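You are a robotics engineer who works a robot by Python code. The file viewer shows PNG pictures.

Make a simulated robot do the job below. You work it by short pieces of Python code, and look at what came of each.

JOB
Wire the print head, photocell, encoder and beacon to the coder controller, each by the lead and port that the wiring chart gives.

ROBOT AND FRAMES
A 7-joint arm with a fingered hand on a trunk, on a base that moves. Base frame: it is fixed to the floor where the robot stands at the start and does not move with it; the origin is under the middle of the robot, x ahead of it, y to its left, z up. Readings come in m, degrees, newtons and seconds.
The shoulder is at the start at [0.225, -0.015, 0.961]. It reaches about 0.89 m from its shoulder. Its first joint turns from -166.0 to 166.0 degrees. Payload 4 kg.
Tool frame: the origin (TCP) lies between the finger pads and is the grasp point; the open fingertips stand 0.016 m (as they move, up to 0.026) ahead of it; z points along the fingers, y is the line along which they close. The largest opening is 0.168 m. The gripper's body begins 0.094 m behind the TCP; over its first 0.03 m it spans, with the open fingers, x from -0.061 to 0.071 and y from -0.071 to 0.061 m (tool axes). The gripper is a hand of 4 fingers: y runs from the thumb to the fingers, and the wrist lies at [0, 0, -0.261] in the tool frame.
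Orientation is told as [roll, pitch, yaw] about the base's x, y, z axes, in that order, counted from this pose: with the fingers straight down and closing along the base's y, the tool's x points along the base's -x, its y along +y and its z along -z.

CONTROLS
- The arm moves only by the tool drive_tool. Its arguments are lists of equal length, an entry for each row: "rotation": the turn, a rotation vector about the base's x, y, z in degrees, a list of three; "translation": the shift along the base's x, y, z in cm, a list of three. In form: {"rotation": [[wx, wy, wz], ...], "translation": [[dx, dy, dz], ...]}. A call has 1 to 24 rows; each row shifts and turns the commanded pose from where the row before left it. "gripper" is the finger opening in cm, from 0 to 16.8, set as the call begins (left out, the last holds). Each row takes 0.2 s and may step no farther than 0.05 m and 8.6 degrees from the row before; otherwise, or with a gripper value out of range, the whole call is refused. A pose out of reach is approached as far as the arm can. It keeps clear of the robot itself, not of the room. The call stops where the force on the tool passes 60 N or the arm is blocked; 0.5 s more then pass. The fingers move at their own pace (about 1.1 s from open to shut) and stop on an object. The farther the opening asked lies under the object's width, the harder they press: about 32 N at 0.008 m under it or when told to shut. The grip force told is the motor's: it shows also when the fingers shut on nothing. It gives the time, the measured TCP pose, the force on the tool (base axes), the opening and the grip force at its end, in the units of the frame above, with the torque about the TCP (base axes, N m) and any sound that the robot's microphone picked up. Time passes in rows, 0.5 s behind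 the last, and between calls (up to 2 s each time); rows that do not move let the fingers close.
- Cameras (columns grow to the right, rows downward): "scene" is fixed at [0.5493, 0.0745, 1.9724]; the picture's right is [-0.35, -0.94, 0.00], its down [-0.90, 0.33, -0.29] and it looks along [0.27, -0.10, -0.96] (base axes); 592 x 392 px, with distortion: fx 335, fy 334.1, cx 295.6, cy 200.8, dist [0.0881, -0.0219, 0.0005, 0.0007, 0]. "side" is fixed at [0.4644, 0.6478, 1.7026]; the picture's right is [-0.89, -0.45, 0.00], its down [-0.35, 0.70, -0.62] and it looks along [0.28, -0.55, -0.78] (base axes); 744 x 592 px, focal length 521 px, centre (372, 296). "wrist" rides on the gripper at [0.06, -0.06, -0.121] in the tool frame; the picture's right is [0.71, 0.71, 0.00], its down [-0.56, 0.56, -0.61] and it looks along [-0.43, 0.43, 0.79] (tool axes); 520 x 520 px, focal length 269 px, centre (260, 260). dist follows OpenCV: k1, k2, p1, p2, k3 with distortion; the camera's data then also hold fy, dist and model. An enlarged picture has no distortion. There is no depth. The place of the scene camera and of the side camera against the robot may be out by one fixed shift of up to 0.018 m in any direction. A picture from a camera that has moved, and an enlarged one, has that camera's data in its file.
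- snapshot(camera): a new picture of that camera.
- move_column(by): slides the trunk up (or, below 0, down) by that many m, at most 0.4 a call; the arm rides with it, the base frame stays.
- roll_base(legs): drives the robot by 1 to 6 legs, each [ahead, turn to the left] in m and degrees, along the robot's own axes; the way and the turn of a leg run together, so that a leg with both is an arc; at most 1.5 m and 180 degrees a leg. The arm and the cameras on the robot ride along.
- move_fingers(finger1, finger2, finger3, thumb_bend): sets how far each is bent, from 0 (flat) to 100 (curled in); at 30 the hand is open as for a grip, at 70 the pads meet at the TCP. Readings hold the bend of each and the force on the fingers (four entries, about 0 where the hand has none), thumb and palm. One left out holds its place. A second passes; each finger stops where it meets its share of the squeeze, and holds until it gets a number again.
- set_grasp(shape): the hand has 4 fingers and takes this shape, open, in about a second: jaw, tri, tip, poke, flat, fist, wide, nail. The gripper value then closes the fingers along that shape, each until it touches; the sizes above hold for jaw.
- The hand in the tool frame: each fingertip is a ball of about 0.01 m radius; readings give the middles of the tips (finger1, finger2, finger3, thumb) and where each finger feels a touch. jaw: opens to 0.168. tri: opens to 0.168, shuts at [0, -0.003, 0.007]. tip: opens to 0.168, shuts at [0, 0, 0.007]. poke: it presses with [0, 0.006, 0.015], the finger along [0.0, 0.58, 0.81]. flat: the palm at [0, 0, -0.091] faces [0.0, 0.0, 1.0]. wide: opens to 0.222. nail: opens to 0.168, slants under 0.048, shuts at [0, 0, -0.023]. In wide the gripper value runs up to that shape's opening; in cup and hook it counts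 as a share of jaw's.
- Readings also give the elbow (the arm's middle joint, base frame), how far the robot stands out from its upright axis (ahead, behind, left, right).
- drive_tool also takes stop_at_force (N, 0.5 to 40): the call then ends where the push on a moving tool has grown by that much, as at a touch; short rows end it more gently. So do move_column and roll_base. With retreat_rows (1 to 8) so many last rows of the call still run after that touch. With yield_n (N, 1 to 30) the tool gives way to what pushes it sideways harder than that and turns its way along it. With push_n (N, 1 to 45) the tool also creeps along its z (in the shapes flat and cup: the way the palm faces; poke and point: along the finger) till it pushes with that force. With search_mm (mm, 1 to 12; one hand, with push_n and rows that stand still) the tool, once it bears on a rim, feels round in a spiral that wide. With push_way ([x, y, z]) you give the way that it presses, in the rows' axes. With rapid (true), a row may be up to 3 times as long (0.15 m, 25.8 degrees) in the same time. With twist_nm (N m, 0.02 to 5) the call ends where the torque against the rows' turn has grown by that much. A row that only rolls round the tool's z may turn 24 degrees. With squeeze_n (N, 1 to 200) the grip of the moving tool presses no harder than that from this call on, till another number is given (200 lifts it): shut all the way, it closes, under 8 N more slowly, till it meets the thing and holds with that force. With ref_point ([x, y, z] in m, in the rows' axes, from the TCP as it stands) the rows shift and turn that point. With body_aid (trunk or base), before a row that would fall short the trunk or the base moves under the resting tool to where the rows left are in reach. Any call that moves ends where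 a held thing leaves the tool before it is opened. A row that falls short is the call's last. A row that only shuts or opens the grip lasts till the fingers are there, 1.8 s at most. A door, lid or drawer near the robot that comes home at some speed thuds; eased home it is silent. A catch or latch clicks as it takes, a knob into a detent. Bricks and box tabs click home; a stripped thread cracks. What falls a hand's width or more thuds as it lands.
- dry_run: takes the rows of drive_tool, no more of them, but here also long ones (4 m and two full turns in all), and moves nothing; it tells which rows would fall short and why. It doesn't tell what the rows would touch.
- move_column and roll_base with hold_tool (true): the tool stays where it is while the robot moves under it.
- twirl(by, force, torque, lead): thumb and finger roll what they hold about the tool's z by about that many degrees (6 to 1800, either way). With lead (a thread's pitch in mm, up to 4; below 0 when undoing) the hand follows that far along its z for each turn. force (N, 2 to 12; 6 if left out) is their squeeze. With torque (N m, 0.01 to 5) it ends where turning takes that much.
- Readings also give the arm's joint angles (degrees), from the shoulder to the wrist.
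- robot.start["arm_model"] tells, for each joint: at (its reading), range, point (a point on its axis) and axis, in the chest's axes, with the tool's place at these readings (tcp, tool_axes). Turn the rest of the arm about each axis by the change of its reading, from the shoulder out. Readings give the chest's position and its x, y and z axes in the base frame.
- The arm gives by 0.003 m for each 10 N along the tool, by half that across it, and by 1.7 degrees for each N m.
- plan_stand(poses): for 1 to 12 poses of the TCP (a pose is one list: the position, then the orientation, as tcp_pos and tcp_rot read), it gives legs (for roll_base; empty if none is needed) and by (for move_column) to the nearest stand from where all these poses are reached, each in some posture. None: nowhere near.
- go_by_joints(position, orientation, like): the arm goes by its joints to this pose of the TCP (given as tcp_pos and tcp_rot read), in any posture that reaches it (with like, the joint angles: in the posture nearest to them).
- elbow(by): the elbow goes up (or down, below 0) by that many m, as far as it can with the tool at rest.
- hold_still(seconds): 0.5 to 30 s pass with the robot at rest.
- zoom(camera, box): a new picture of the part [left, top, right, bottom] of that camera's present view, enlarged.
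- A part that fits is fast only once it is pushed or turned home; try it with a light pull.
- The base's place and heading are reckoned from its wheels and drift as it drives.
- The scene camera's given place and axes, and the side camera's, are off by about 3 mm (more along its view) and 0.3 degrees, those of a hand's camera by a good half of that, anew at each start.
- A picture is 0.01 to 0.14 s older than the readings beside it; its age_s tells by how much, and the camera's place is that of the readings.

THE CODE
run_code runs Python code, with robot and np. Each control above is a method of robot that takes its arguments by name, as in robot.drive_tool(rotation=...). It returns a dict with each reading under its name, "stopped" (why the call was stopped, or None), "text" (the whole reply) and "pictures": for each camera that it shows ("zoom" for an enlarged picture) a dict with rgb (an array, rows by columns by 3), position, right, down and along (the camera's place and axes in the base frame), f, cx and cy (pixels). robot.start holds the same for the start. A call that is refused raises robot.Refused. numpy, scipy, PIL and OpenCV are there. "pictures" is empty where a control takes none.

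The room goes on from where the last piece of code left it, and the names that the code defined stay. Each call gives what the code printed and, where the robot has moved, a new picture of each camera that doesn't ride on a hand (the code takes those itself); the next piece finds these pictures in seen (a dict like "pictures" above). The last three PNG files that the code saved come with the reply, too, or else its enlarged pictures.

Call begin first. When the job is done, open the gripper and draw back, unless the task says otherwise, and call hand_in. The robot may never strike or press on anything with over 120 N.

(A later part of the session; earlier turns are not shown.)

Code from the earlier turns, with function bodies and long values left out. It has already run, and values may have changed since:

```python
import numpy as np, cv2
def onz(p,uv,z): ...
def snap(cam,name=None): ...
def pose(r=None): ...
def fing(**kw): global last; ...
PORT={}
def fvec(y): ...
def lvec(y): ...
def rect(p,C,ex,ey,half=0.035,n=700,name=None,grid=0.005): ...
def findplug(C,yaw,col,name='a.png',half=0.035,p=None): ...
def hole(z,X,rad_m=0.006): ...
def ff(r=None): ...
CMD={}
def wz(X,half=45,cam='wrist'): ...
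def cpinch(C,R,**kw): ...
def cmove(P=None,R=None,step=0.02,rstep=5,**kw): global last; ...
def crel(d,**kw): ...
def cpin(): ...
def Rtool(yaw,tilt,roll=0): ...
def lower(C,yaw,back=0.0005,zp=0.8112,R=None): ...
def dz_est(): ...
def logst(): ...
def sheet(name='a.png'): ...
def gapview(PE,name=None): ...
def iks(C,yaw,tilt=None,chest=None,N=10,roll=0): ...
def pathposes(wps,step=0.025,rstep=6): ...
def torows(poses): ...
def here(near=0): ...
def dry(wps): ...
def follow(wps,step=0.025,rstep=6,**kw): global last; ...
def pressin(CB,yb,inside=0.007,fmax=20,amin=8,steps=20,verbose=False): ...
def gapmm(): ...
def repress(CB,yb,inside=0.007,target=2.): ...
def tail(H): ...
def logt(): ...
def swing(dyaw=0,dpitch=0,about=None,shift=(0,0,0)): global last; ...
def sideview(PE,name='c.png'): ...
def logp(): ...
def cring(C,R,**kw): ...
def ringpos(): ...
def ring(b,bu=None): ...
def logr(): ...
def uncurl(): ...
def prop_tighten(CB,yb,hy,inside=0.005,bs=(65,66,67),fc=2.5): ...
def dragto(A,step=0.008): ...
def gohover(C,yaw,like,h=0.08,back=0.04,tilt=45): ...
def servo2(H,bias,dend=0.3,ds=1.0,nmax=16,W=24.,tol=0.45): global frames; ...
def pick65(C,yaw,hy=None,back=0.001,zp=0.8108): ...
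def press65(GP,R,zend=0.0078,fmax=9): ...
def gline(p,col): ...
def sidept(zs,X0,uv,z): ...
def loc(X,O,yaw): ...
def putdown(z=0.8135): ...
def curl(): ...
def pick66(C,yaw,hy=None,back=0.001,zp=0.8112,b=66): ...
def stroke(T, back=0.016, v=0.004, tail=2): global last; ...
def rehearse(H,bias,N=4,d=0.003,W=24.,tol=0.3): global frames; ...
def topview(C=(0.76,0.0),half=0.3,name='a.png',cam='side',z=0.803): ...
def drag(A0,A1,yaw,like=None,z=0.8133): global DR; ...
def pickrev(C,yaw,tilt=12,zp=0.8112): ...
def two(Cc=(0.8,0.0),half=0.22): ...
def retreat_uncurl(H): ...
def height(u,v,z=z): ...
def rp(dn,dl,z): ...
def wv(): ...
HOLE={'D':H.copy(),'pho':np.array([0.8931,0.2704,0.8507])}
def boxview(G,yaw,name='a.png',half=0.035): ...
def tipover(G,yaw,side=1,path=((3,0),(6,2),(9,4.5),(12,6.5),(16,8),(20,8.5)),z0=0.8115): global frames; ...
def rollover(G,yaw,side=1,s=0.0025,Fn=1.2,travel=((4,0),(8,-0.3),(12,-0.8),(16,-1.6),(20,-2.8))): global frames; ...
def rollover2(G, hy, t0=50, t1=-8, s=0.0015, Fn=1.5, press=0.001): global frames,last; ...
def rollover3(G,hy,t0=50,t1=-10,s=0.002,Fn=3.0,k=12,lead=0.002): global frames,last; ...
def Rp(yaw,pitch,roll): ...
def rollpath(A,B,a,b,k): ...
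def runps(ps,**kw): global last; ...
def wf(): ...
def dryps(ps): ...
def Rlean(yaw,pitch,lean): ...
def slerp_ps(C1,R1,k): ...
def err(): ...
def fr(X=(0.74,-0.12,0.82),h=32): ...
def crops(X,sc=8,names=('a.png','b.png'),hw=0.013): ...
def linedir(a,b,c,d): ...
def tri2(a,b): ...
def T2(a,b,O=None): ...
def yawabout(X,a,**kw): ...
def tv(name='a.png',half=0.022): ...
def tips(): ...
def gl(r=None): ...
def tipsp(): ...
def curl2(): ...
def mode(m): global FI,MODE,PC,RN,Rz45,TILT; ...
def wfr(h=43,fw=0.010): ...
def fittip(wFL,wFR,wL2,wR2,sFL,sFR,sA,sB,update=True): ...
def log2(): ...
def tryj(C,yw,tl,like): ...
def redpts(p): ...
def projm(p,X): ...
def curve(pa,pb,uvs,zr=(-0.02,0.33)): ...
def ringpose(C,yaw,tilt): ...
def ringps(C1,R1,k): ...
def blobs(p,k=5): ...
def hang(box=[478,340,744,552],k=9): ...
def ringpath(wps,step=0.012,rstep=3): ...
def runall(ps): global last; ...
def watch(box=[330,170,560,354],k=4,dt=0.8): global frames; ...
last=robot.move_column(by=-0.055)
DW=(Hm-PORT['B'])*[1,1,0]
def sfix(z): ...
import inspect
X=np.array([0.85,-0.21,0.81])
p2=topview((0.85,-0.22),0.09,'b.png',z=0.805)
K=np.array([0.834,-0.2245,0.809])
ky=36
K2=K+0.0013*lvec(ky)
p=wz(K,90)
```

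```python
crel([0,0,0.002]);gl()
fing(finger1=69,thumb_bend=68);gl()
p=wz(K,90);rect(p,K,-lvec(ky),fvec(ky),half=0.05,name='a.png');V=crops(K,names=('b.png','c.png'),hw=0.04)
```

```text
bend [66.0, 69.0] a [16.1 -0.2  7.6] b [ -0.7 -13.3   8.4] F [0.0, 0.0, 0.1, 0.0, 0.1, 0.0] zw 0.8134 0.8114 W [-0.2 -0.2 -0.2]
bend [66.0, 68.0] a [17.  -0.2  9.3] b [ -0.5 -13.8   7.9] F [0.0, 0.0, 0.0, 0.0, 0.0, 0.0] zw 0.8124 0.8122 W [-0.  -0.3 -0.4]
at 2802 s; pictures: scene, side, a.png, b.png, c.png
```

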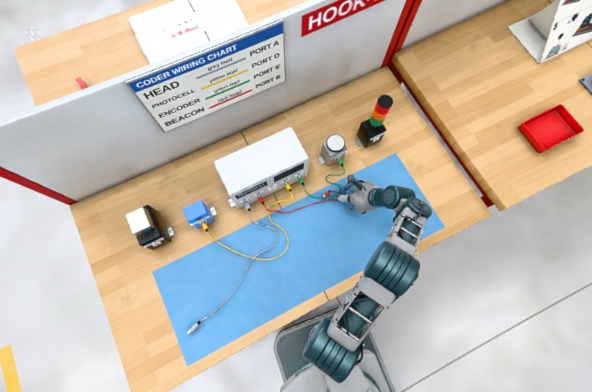

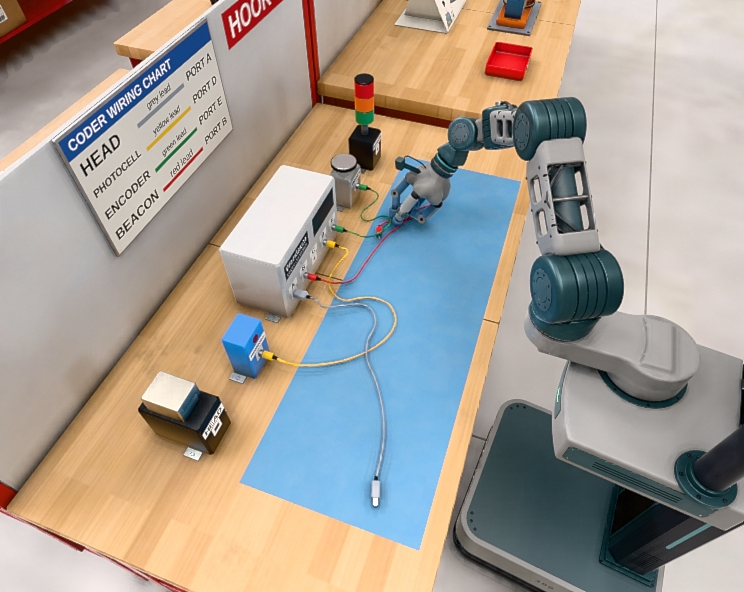

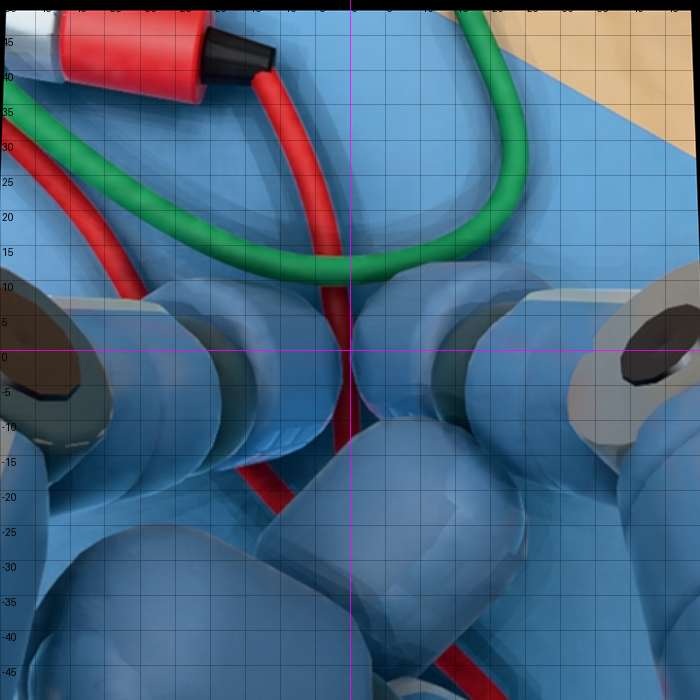

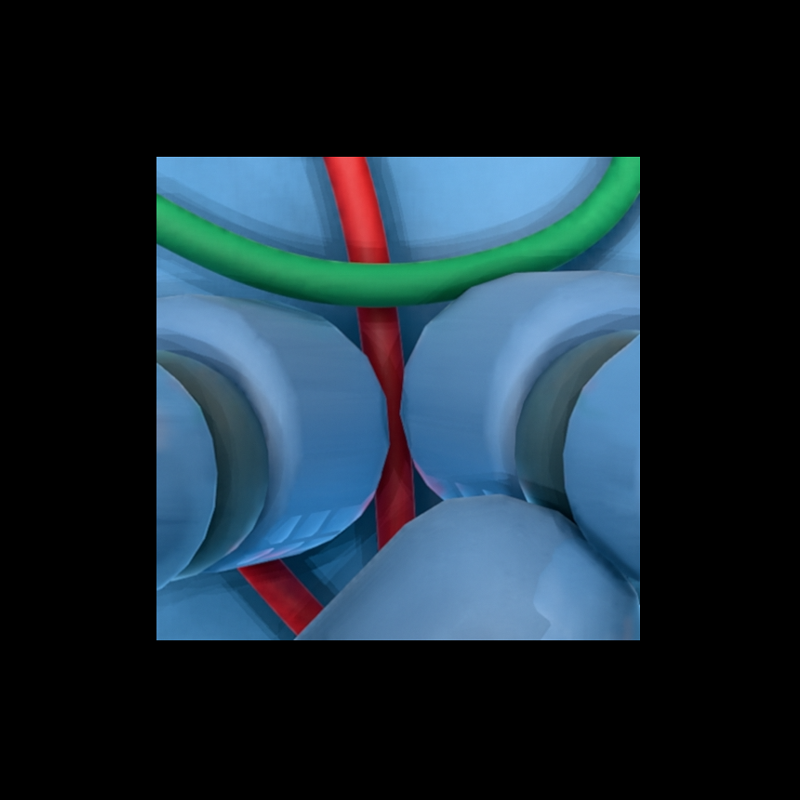

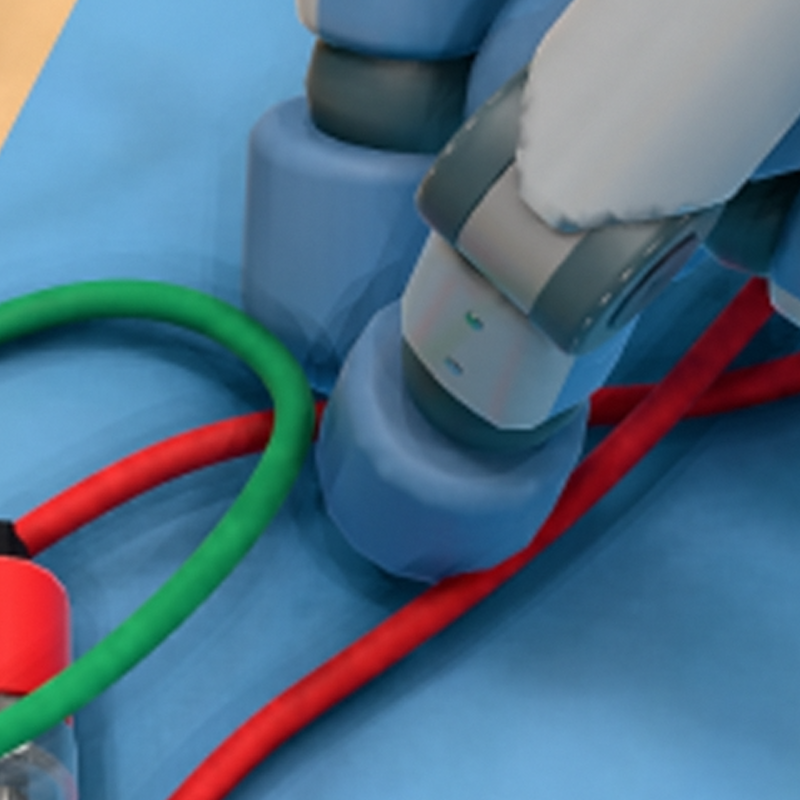

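```python
fing(finger1=64,thumb_bend=64);fing(finger3=84);gl();print(np.round(1000*np.array(last['fingertips']),1).tolist())
crel([0,0,-0.0007])
V=crops(K,names=('d.png','a.png'),hw=0.04)
for b in (66,67,68): fing(finger1=b,thumb_bend=b);gl()
V=crops(K,names=('b.png','c.png'),hw=0.04)
```

```text
bend [64.0, 64.0] a [21.9 -0.2  6.6] b [  0.  -21.7   7. ] F [0.0, 0.0, 0.1, 0.1, 0.0, 0.0] zw 0.8166 0.8161 W [ 0.3 -1.3 -0.2]
[[21.9, -0.2, 6.6], [-0.1, -23.9, -52.1], [14.3, -0.4, -17.6], [0.0, -21.7, 7.0]]
bend [65.0, 66.0] a [20.6  0.   6.7] b [  0.3 -18.3   6.1] F [0.1, 0.0, 0.0, 0.0, 0.1, 0.0] zw 0.8150 0.8149 W [-1.3 -0.9 -0.5]
bend [65.0, 67.0] a [19.1  0.8  6.4] b [  0.6 -16.5   7.1] F [0.0, 0.0, 0.0, 0.1, 0.0, 0.1] zw 0.8144 0.8134 W [ 0.5  0.3 -0.2]
bend [66.0, 68.0] a [17.8 -0.3  7.6] b [  0.7 -14.4   6.7] F [0.0, 0.0, 0.0, 0.1, 0.1, 0.0] zw 0.8133 0.8130 W [-0.  -0.6 -0.1]
at 2807 s; pictures: scene, side, a.png, b.png, c.png
```

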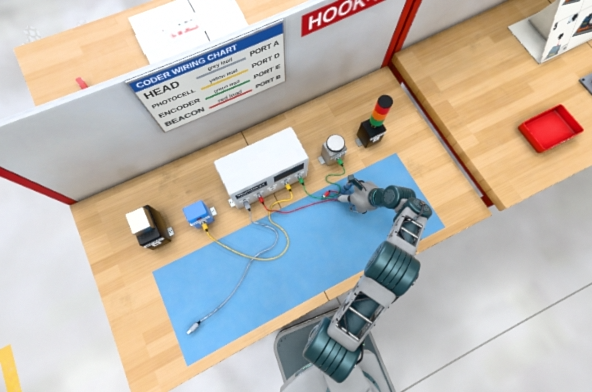

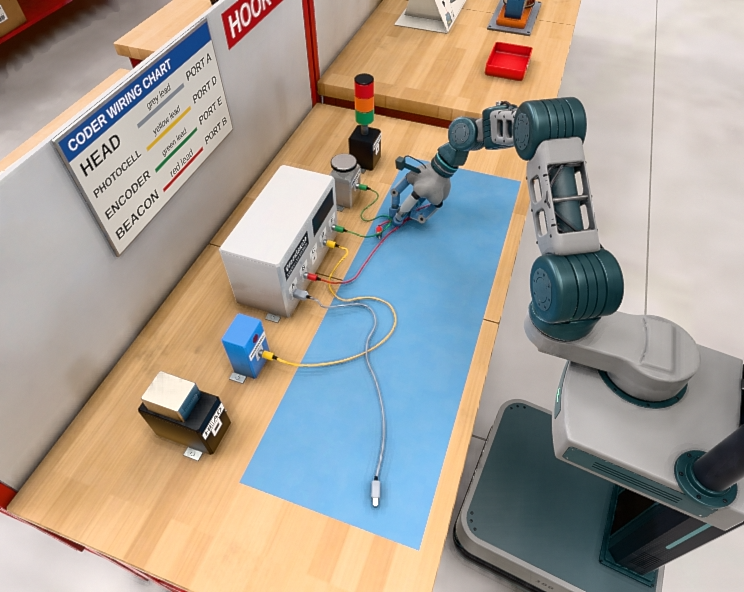

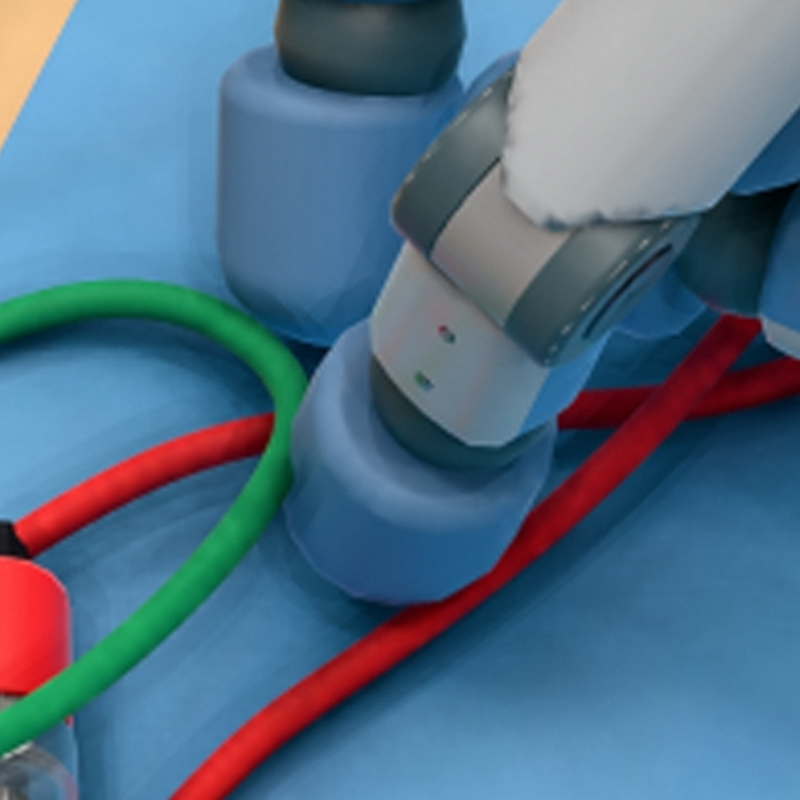

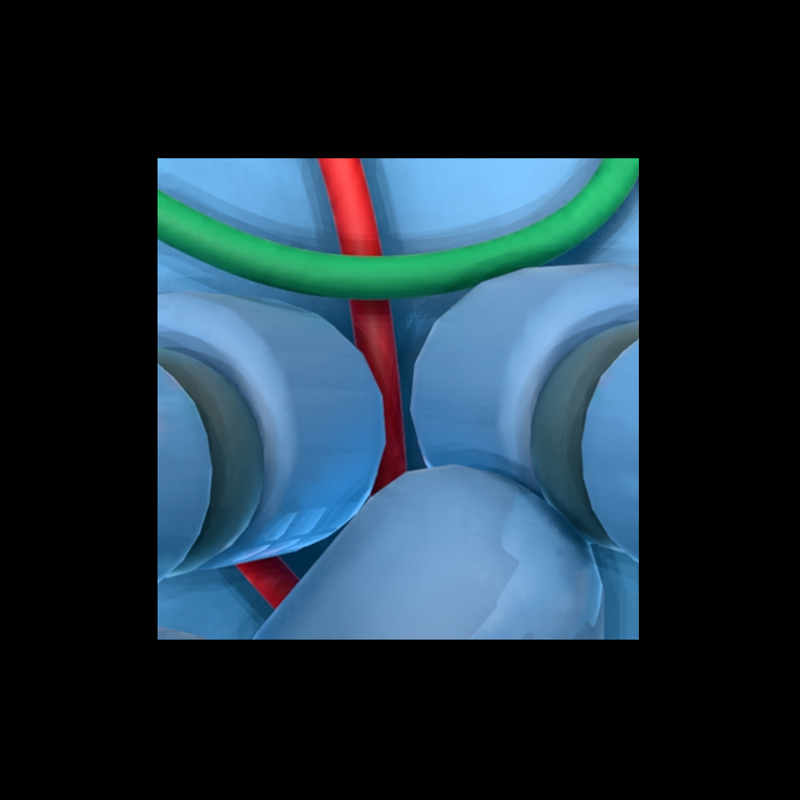

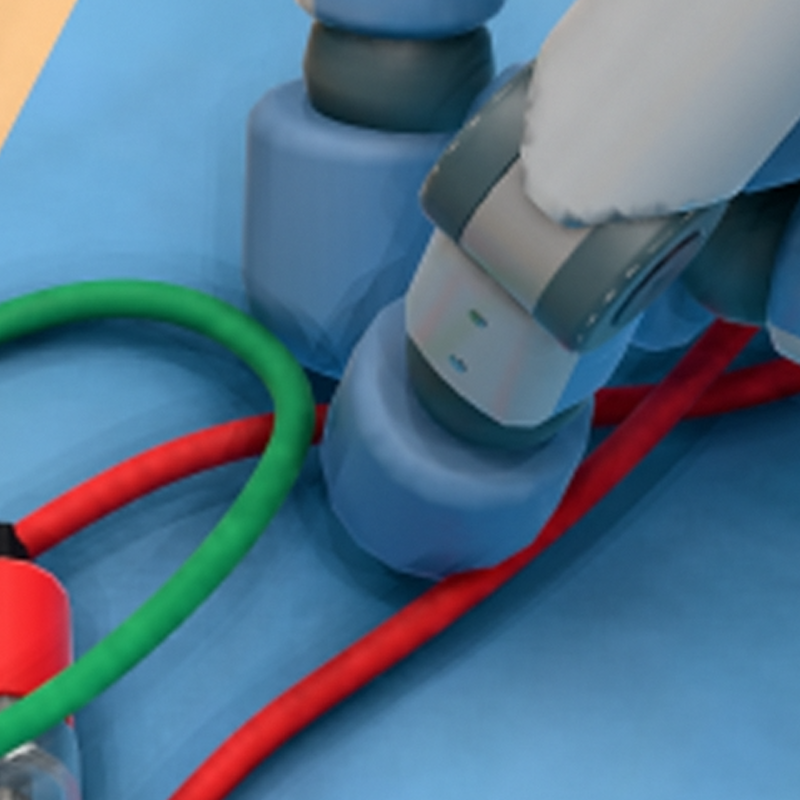

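```python
fing(finger1=65,thumb_bend=65);crel([0,0,0.03],step=0.006);fing(finger3=90)
A0=np.array([0.838,-0.282,0.8125]);dy=5
follow([here(36),(A0+[0,0,0.035],dy,28)],step=0.01,rstep=4)
lower(A0,dy,back=0,zp=0.8113,R=Rtool(dy,28))
for i in range(3):
    crel([-0.03,0,0],step=0.005);print(ff(),last['finger forces'])
topview((0.8,-0.28),0.15,'a.png');snap('wrist','b.png');
```

```text
[-12.2, 65.3, 40.3, 87.4, -28.6, 33.2, 97.0]
offset [ 0.8 -0.8 -1.3] [0.7 0.6 0.5]
bend [65.0, 65.0] a [21.  -0.2  6.8] b [  0.3 -19.2   6.9] F [0.0, 0.0, 0.0, 0.0, 0.0, 0.0] zw 0.8124 0.8118 W [ 0.3 -0.2 -0. ]
[ 0.7 -0.3 -0.4] [0.0, 0.0, 0.0, 0.0, 0.0, 0.0]
[-0.6 -0.1  0.5] [0.0, 0.0, 0.0, 0.0, 0.0, 0.1]
[ 0.1 -0.5 -0.1] [0.0, 0.1, 0.0, 0.0, 0.1, 0.1]
at 2824 s; pictures: scene, side, a.png, b.png
```

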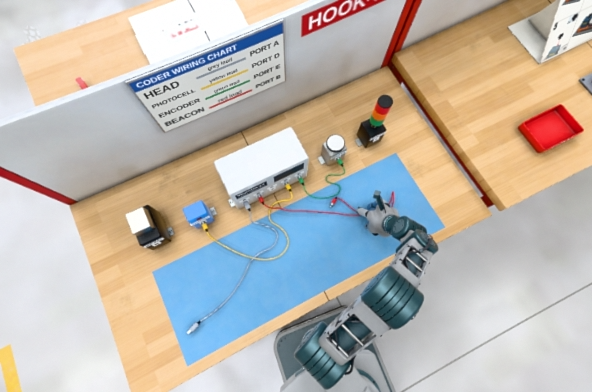

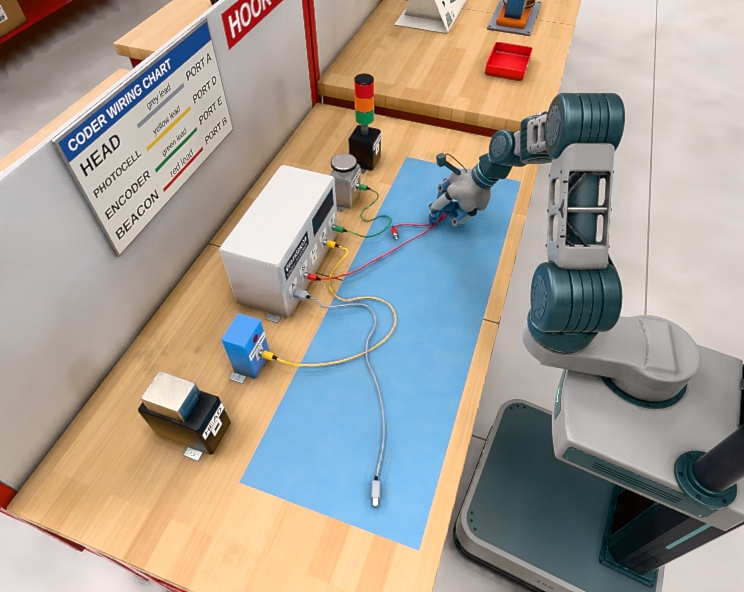

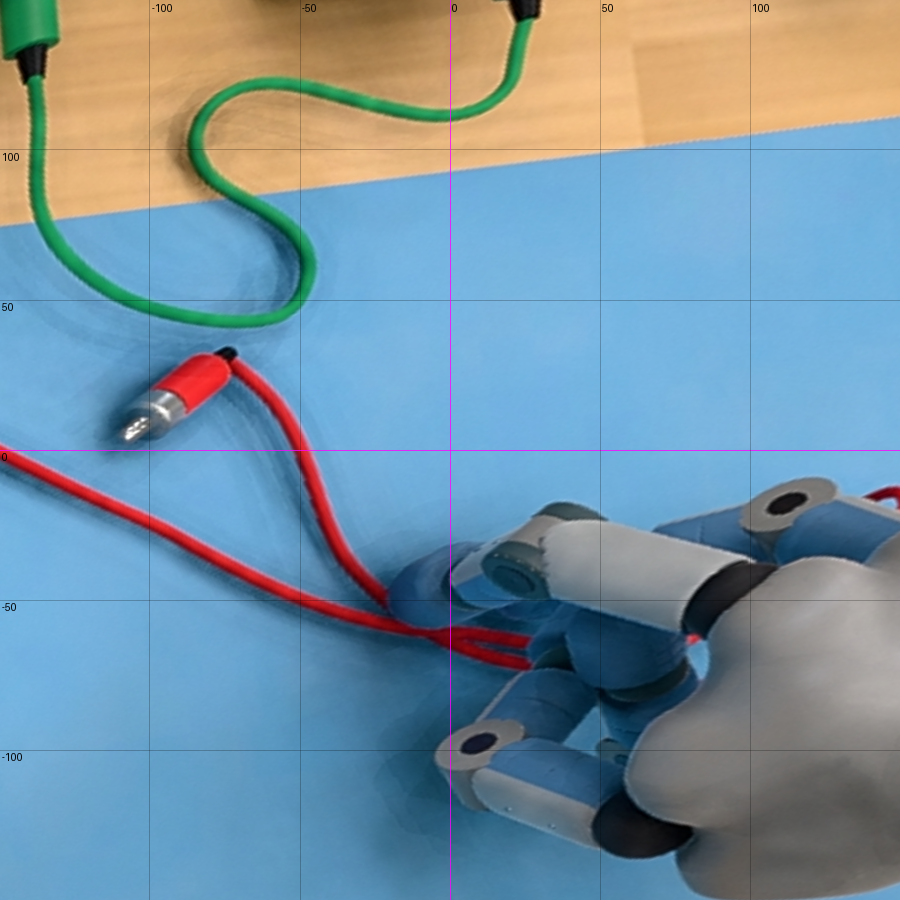

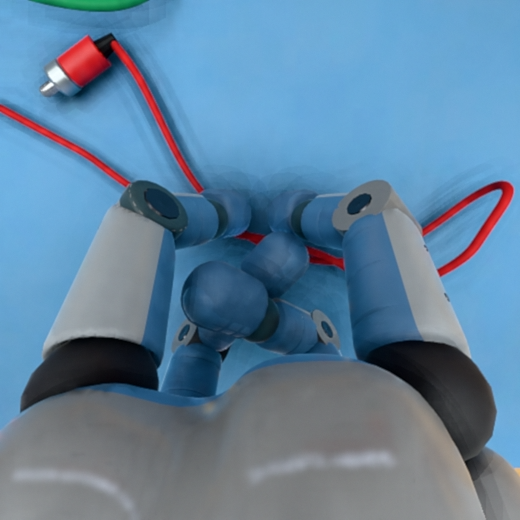

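```python
crel([-0.028,-0.012,0],step=0.004);print(ff())
crel([0.012,0,0.002],step=0.004);crel([0.01,0,0.05],step=0.008)
fing(finger1=62,thumb_bend=62)
topview((0.78,-0.25),0.15,'a.png');snap('wrist','b.png');
for y in (110,130):
    for tl in (15,25):
        print(y,tl,[q.tolist() for q in iks(np.array([0.79,-0.205,0.811]),y,tl)])
```

```text
[ 0.3 -0.   0.8]
110 15 [[17.0, 16.0, 49.0, 75.0, -23.0, 66.0, 12.0], [41.0, -16.0, 51.0, 72.0, -26.0, 66.0, 23.0]]
110 25 []
130 15 [[17.0, 12.0, 52.0, 69.0, -18.0, 72.0, -8.0]]
130 25 []
at 2830 s; pictures: scene, side, a.png, b.png
```

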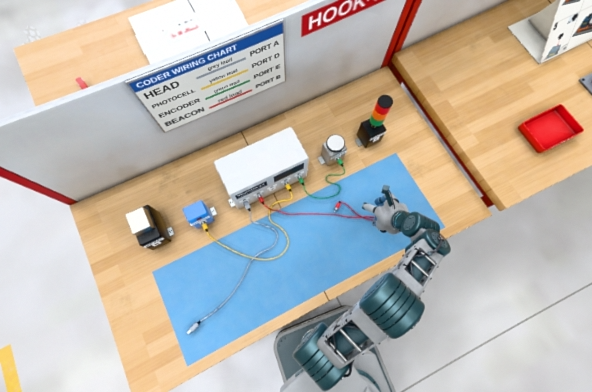

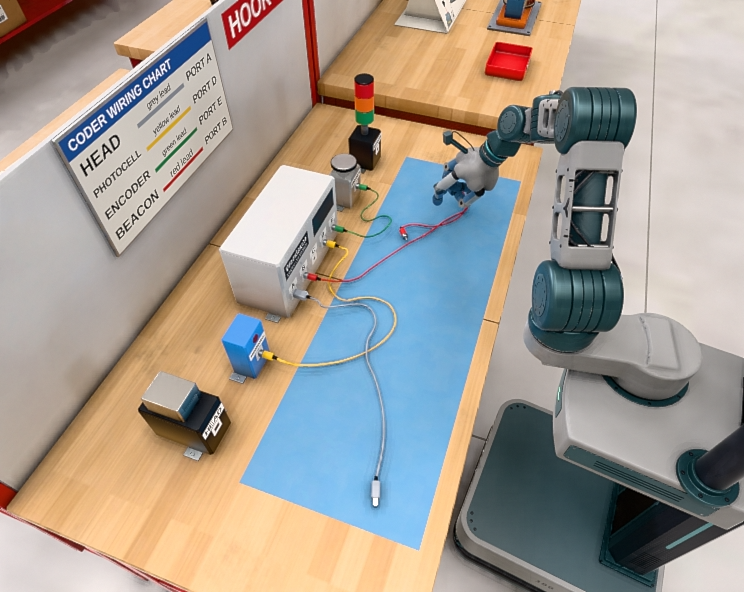

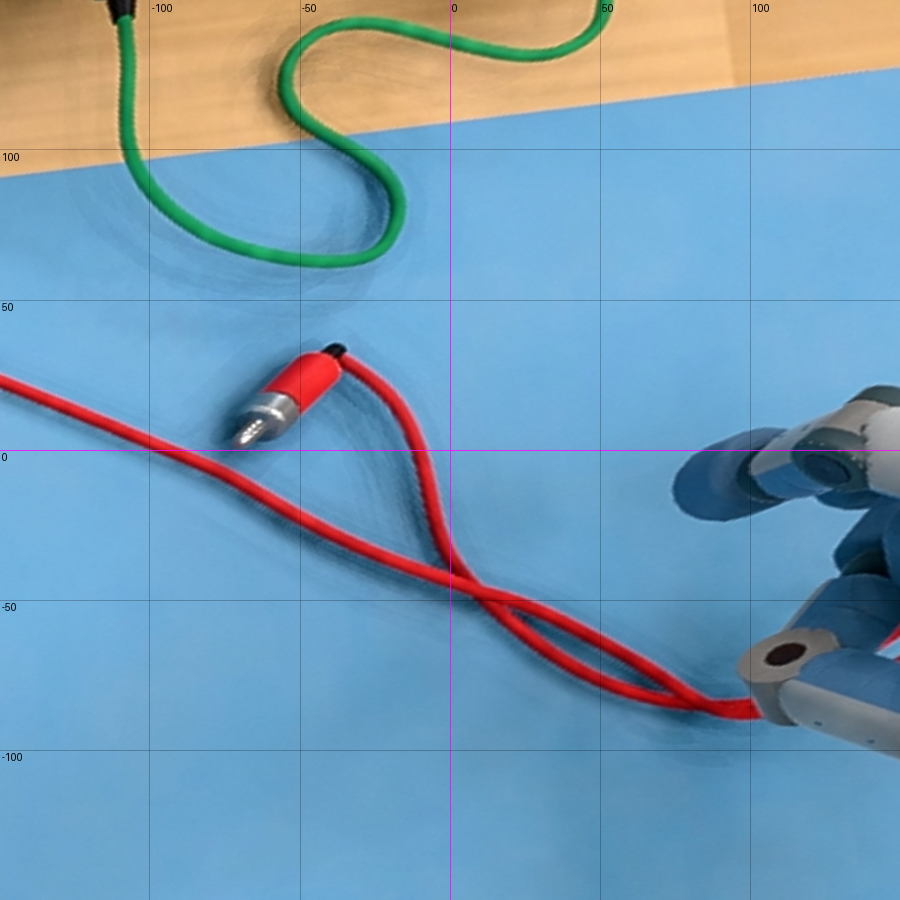

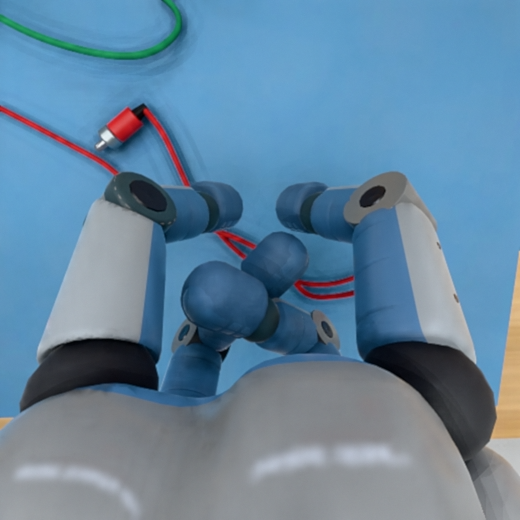

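```python
C=np.array([0.80,-0.197,0.807]);yaw=136.
w0=[here(5),(C+[0,0,0.07],40,15),(C+[0,0,0.05]-0.01*fvec(yaw),yaw,12)]
wps=w0+[(C+[0,0,0.004],yaw,12),(np.array([0.80,-0.25,0.816]),80,12),(np.array([0.82,-0.32,0.816]),10,12)]
ps=pathposes(wps,0.03,14);print(len(ps));r=dryps(ps)
if 'would fall short' not in r:
    follow(w0,step=0.015,rstep=6);cmove();print(np.round(1000*(pose()[0]-CMD['P']),1))
    C,yaw=findplug(C,yaw,'r','a.png');print(C,yaw)
```

```text
22
every row is in reach
fingertips at the last pose, as now bent (base frame): [[0.828, -0.338, 0.817], [0.808, -0.306, 0.876], [0.815, -0.335, 0.846], [0.822, -0.302, 0.816]]
[0.0, 35.5, 60.6, 43.2, -45.9, 87.6, 9.2]
[-0.5 -1.6 -0.9]
width 0.0138 len 0.0207 off [0.0009 0.0016] dyaw -3.2
[ 0.7995 -0.1952  0.807 ] 132.75
at 2836 s; pictures: scene, side, a.png
```

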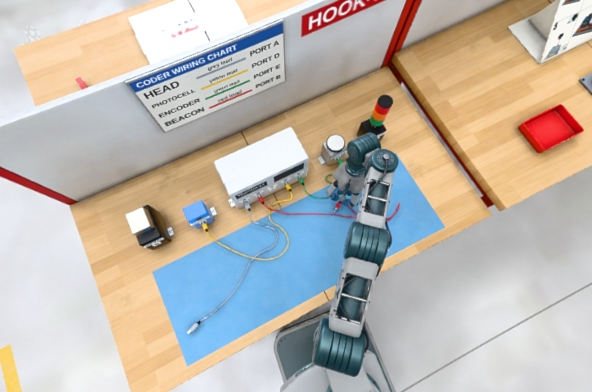

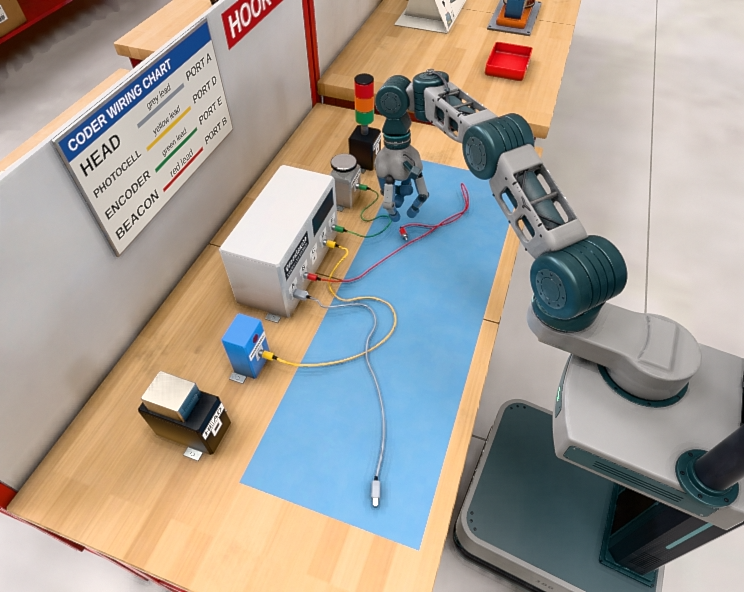

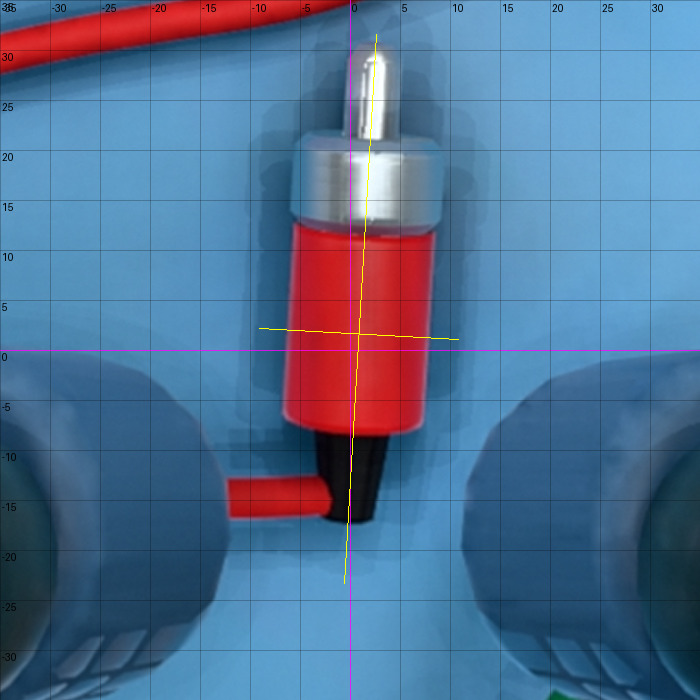

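```python
lower(C,yaw,back=-0.001,zp=0.8112,R=Rtool(yaw,12))
for b in (64,65): fing(finger1=b,thumb_bend=b);gl()
crel([0,0,0.005],step=0.0025);gl()
z0=cpin()[2]
wps=[here(130),(np.array([0.805,-0.215,z0]),100,12),(np.array([0.815,-0.255,z0]),55,12),(np.array([0.84,-0.31,z0]),20,12),(np.array([0.87,-0.365,z0]),3,12)]
r=dryps(pathposes(wps,0.02,8))
p=wz(C,75);rect(p,C,-lvec(yaw),fvec(yaw),half=0.035,name='b.png');
```

```text
offset [ 1.3 -0.3 -1.3] [0.8 1.1 1.2]
bend [62.0, 63.0] a [26.3 -0.9  6.2] b [  0.4 -26.2   7.5] F [0.0, 0.0, 0.1, 0.0, 0.0, 0.0] zw 0.8128 0.8113 W [-0.   0.1 -0.6]
bend [64.0, 64.0] a [21.8 -0.2  4.9] b [  0.5 -21.7   7.4] F [0.1, 0.1, 0.0, 0.0, 0.0, 0.1] zw 0.8133 0.8107 W [-0.2 -0.4 -1. ]
bend [65.0, 64.0] a [19.9 -0.8  6.9] b [ -0.3 -19.2   6.5] F [2.5, 0.1, 0.1, 0.0, 2.4, 0.0] zw 0.8115 0.8115 | t0 [ 0.4  7.1 -1.8] | t3 [ 2.  -7.8 -2.6] W [-0.5  0.3  0.4]
STOP stopped in row 3: the held thing left the tool; the commanded pose is now the measured one
bend [65.0, 65.0] a [19.9 -0.8  6.9] b [  0.3 -19.9   7.5] F [0.3, 0.1, 0.0, 0.0, 0.2, 0.0] zw 0.8136 0.8128 W [-0.7  0.4  0.3]
every row is in reach
fingertips at the last pose, as now bent (base frame): [[0.871, -0.379, 0.814], [0.859, -0.349, 0.876], [0.863, -0.378, 0.845], [0.87, -0.351, 0.815]]
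at 2845 s; pictures: scene, side, b.png
```

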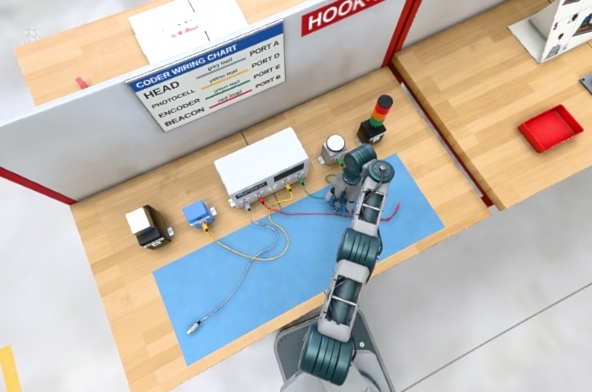

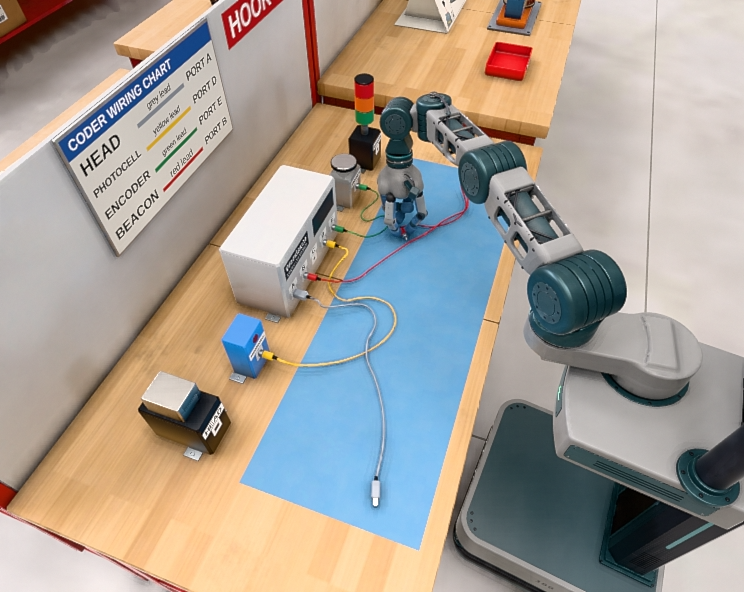

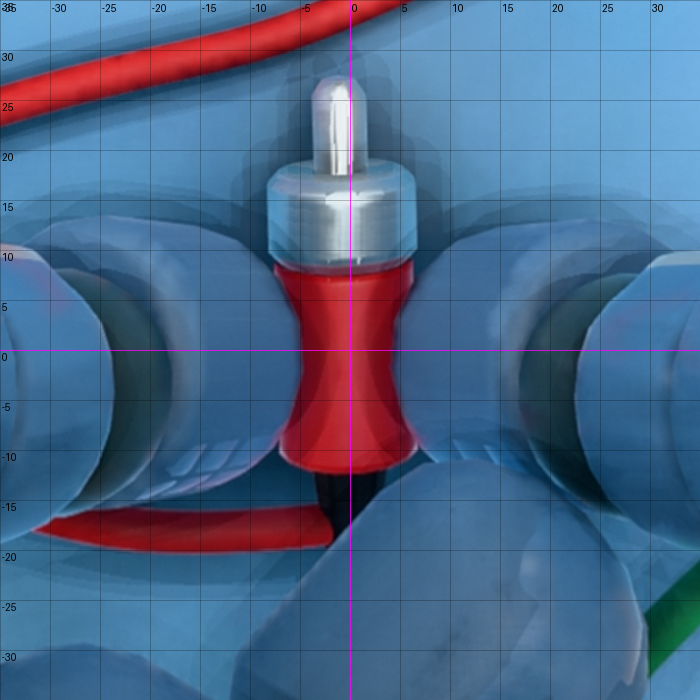

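```python
fing(finger1=63,thumb_bend=63)
G=np.array([C[0],C[1],0.8107])+0.001*fvec(yaw)+0.0005*lvec(yaw)
cpinch(G+[0,0,0.002],Rtool(yaw,12),step=0.001);gl()
cpinch(G,Rtool(yaw,12),step=0.001);gl()
for b in (64,65): fing(finger1=b,thumb_bend=b);gl()
```

```text
bend [63.0, 63.0] a [23.2  0.2  6.7] b [ -0.1 -24.6   7.6] F [0.0, 0.0, 0.0, 0.1, 0.0, 0.1] zw 0.8163 0.8155 W [ 0.4 -0.9 -0.6]
bend [63.0, 63.0] a [23.2  0.2  6.7] b [ -0.1 -24.6   7.6] F [0.0, 0.1, 0.1, 0.0, 0.0, 0.0] zw 0.8104 0.8096 W [-0.2  0.5  0.2]
bend [64.0, 64.0] a [22.2  0.   6.8] b [  0.1 -22.    7.3] F [0.0, 0.0, 0.0, 0.1, 0.0, 0.0] zw 0.8102 0.8095 W [ 0.2  0.1 -0.1]
bend [65.0, 65.0] a [20.1 -0.2  6.8] b [  0.  -19.4   6. ] F [2.6, 0.0, 0.0, 0.0, 2.3, 0.0] zw 0.8099 0.8104 | t0 [ 1.1  7.8 -3.1] | t3 [ 1.5 -7.1 -2.2] W [-0.4  0.4 -0.2]
at 2850 s; pictures: scene, side
```

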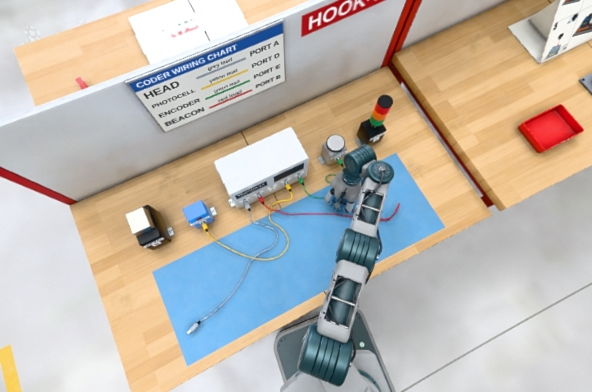

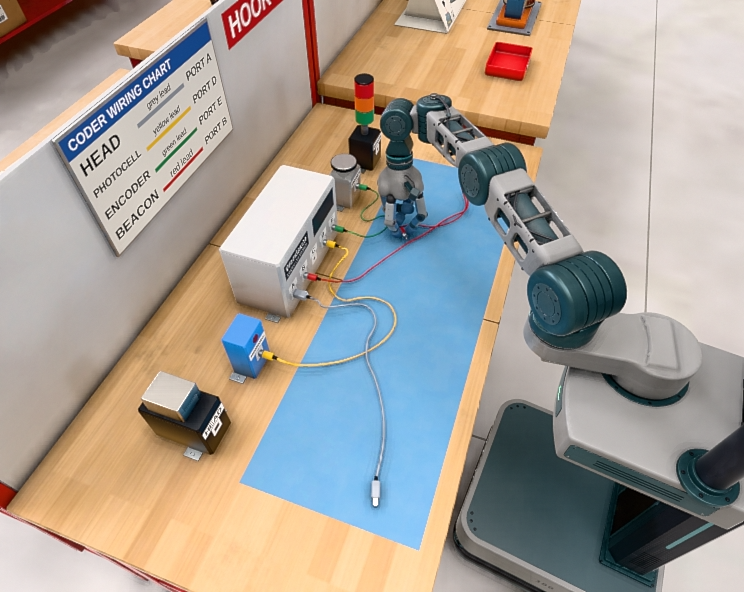

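```python
crel([0,0,0.004],step=0.002);gl()
if last['finger forces'][0]>1.5:
    z0=cpin()[2]
    wps=[here(130),(np.array([0.805,-0.215,z0]),100,12),(np.array([0.815,-0.255,z0]),55,12),(np.array([0.84,-0.31,z0]),20,12),(np.array([0.87,-0.365,z0]),3,12)]
    follow(wps,step=0.008,rstep=3.5);gl()
X=cpin();X[2]=0.807;y=here()[1]
p=wz(X,75);rect(p,X,-lvec(y),fvec(y),half=0.035,name='b.png')
topview((0.8,-0.33),0.15,'c.png');
```

```text
bend [65.0, 64.0] a [19.6 -0.3  7.2] b [  0.  -19.4   6. ] F [2.5, 0.0, 0.1, 0.0, 2.1, 0.0] zw 0.8158 0.8168 | t0 [ 0.9  6.7 -1.6] | t3 [ 1.4 -6.8 -1.6] W [-0.1  0.6 -0.5]
[3.3, 42.2, 62.6, 45.2, -20.3, 62.7, 105.4]
bend [65.0, 64.0] a [19.6 -0.3  7.2] b [  0.  -19.4   6. ] F [2.3, 0.1, 0.1, 0.0, 2.2, 0.0] zw 0.8150 0.8161 | t0 [ 0.4  7.6 -1.8] | t3 [ 2.  -8.1 -2.4] W [-0.2  0.  -0.1]
at 2860 s; pictures: scene, side, b.png, c.png
```

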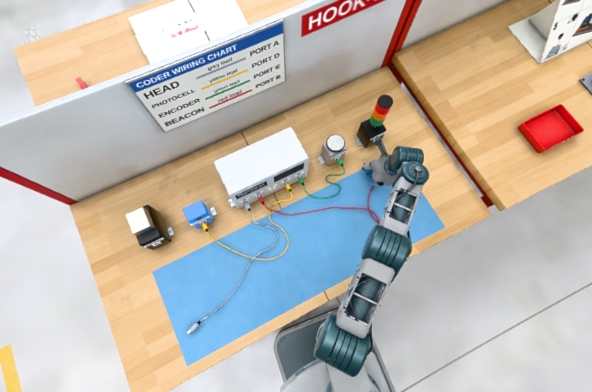

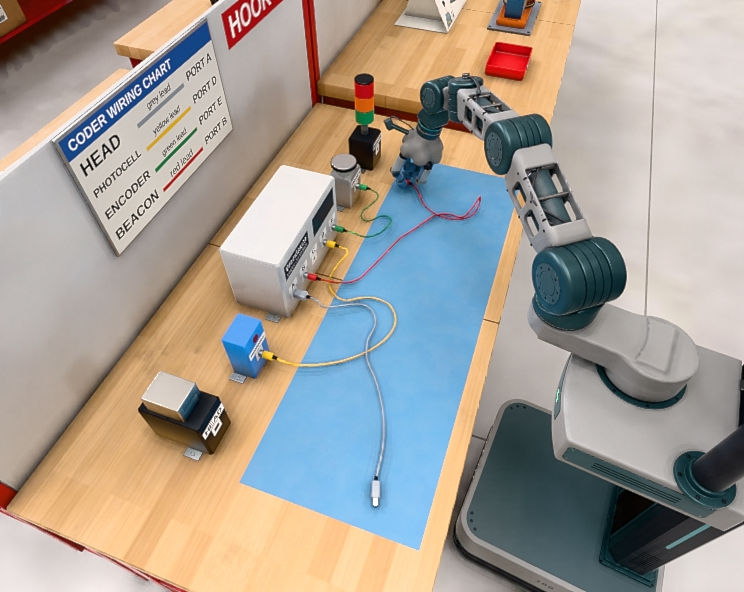

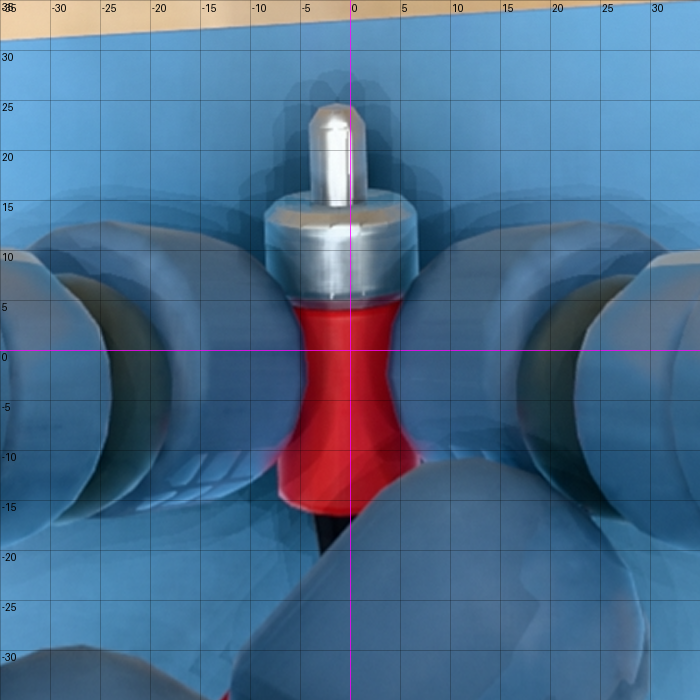

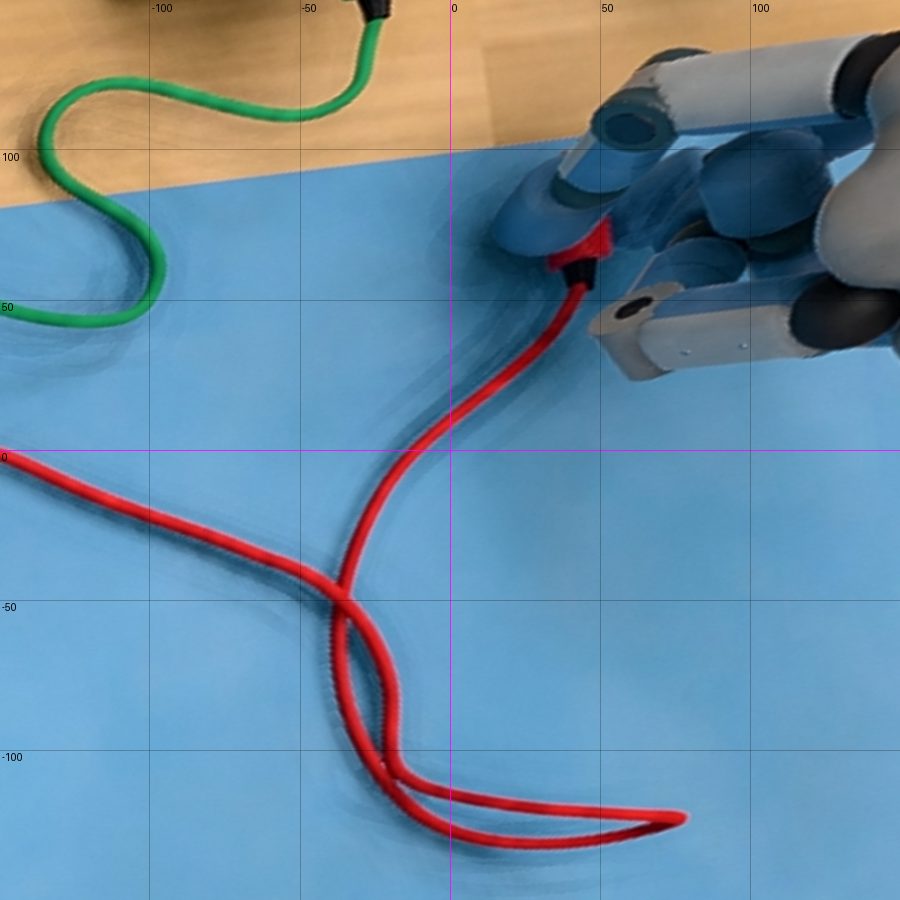

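```python
X=cpin();X[2]=0.807
putdown(0.8112)
C=X-0.004*fvec(3);yaw=3
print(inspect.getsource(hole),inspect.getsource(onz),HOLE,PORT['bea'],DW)
follow([here(3),(C+[0,0,0.04]-0.025*fvec(yaw),yaw,45)],step=0.008,rstep=3);cmove()
C,yaw=findplug(C,yaw,'r','a.png');print(C,yaw)
PE=np.array([0.9755,-0.4045,0.85])+np.array([-0.0011,-0.0062,0])+np.array([-0.003,0,0])
V=crops(PE,names=('b.png','c.png'),hw=0.03)
```

```text
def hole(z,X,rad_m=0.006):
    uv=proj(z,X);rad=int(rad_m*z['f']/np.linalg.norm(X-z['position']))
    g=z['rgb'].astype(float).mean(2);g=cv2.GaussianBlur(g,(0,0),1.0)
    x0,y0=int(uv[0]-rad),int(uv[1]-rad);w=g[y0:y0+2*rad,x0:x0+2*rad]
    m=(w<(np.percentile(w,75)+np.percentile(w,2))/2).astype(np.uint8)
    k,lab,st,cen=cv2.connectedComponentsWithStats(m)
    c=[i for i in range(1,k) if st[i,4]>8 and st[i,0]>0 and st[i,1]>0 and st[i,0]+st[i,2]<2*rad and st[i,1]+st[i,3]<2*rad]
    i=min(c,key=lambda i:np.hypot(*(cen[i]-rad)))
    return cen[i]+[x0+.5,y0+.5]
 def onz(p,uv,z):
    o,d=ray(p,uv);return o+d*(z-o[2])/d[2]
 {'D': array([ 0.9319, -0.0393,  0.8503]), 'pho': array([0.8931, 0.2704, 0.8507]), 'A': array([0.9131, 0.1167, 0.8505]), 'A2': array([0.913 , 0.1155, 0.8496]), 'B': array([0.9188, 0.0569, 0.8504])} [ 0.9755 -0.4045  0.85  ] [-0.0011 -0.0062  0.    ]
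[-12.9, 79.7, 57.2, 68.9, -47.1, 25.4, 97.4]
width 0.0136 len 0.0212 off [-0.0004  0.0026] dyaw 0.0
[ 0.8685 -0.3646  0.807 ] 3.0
at 2866 s; pictures: scene, side, a.png, b.png, c.png
```

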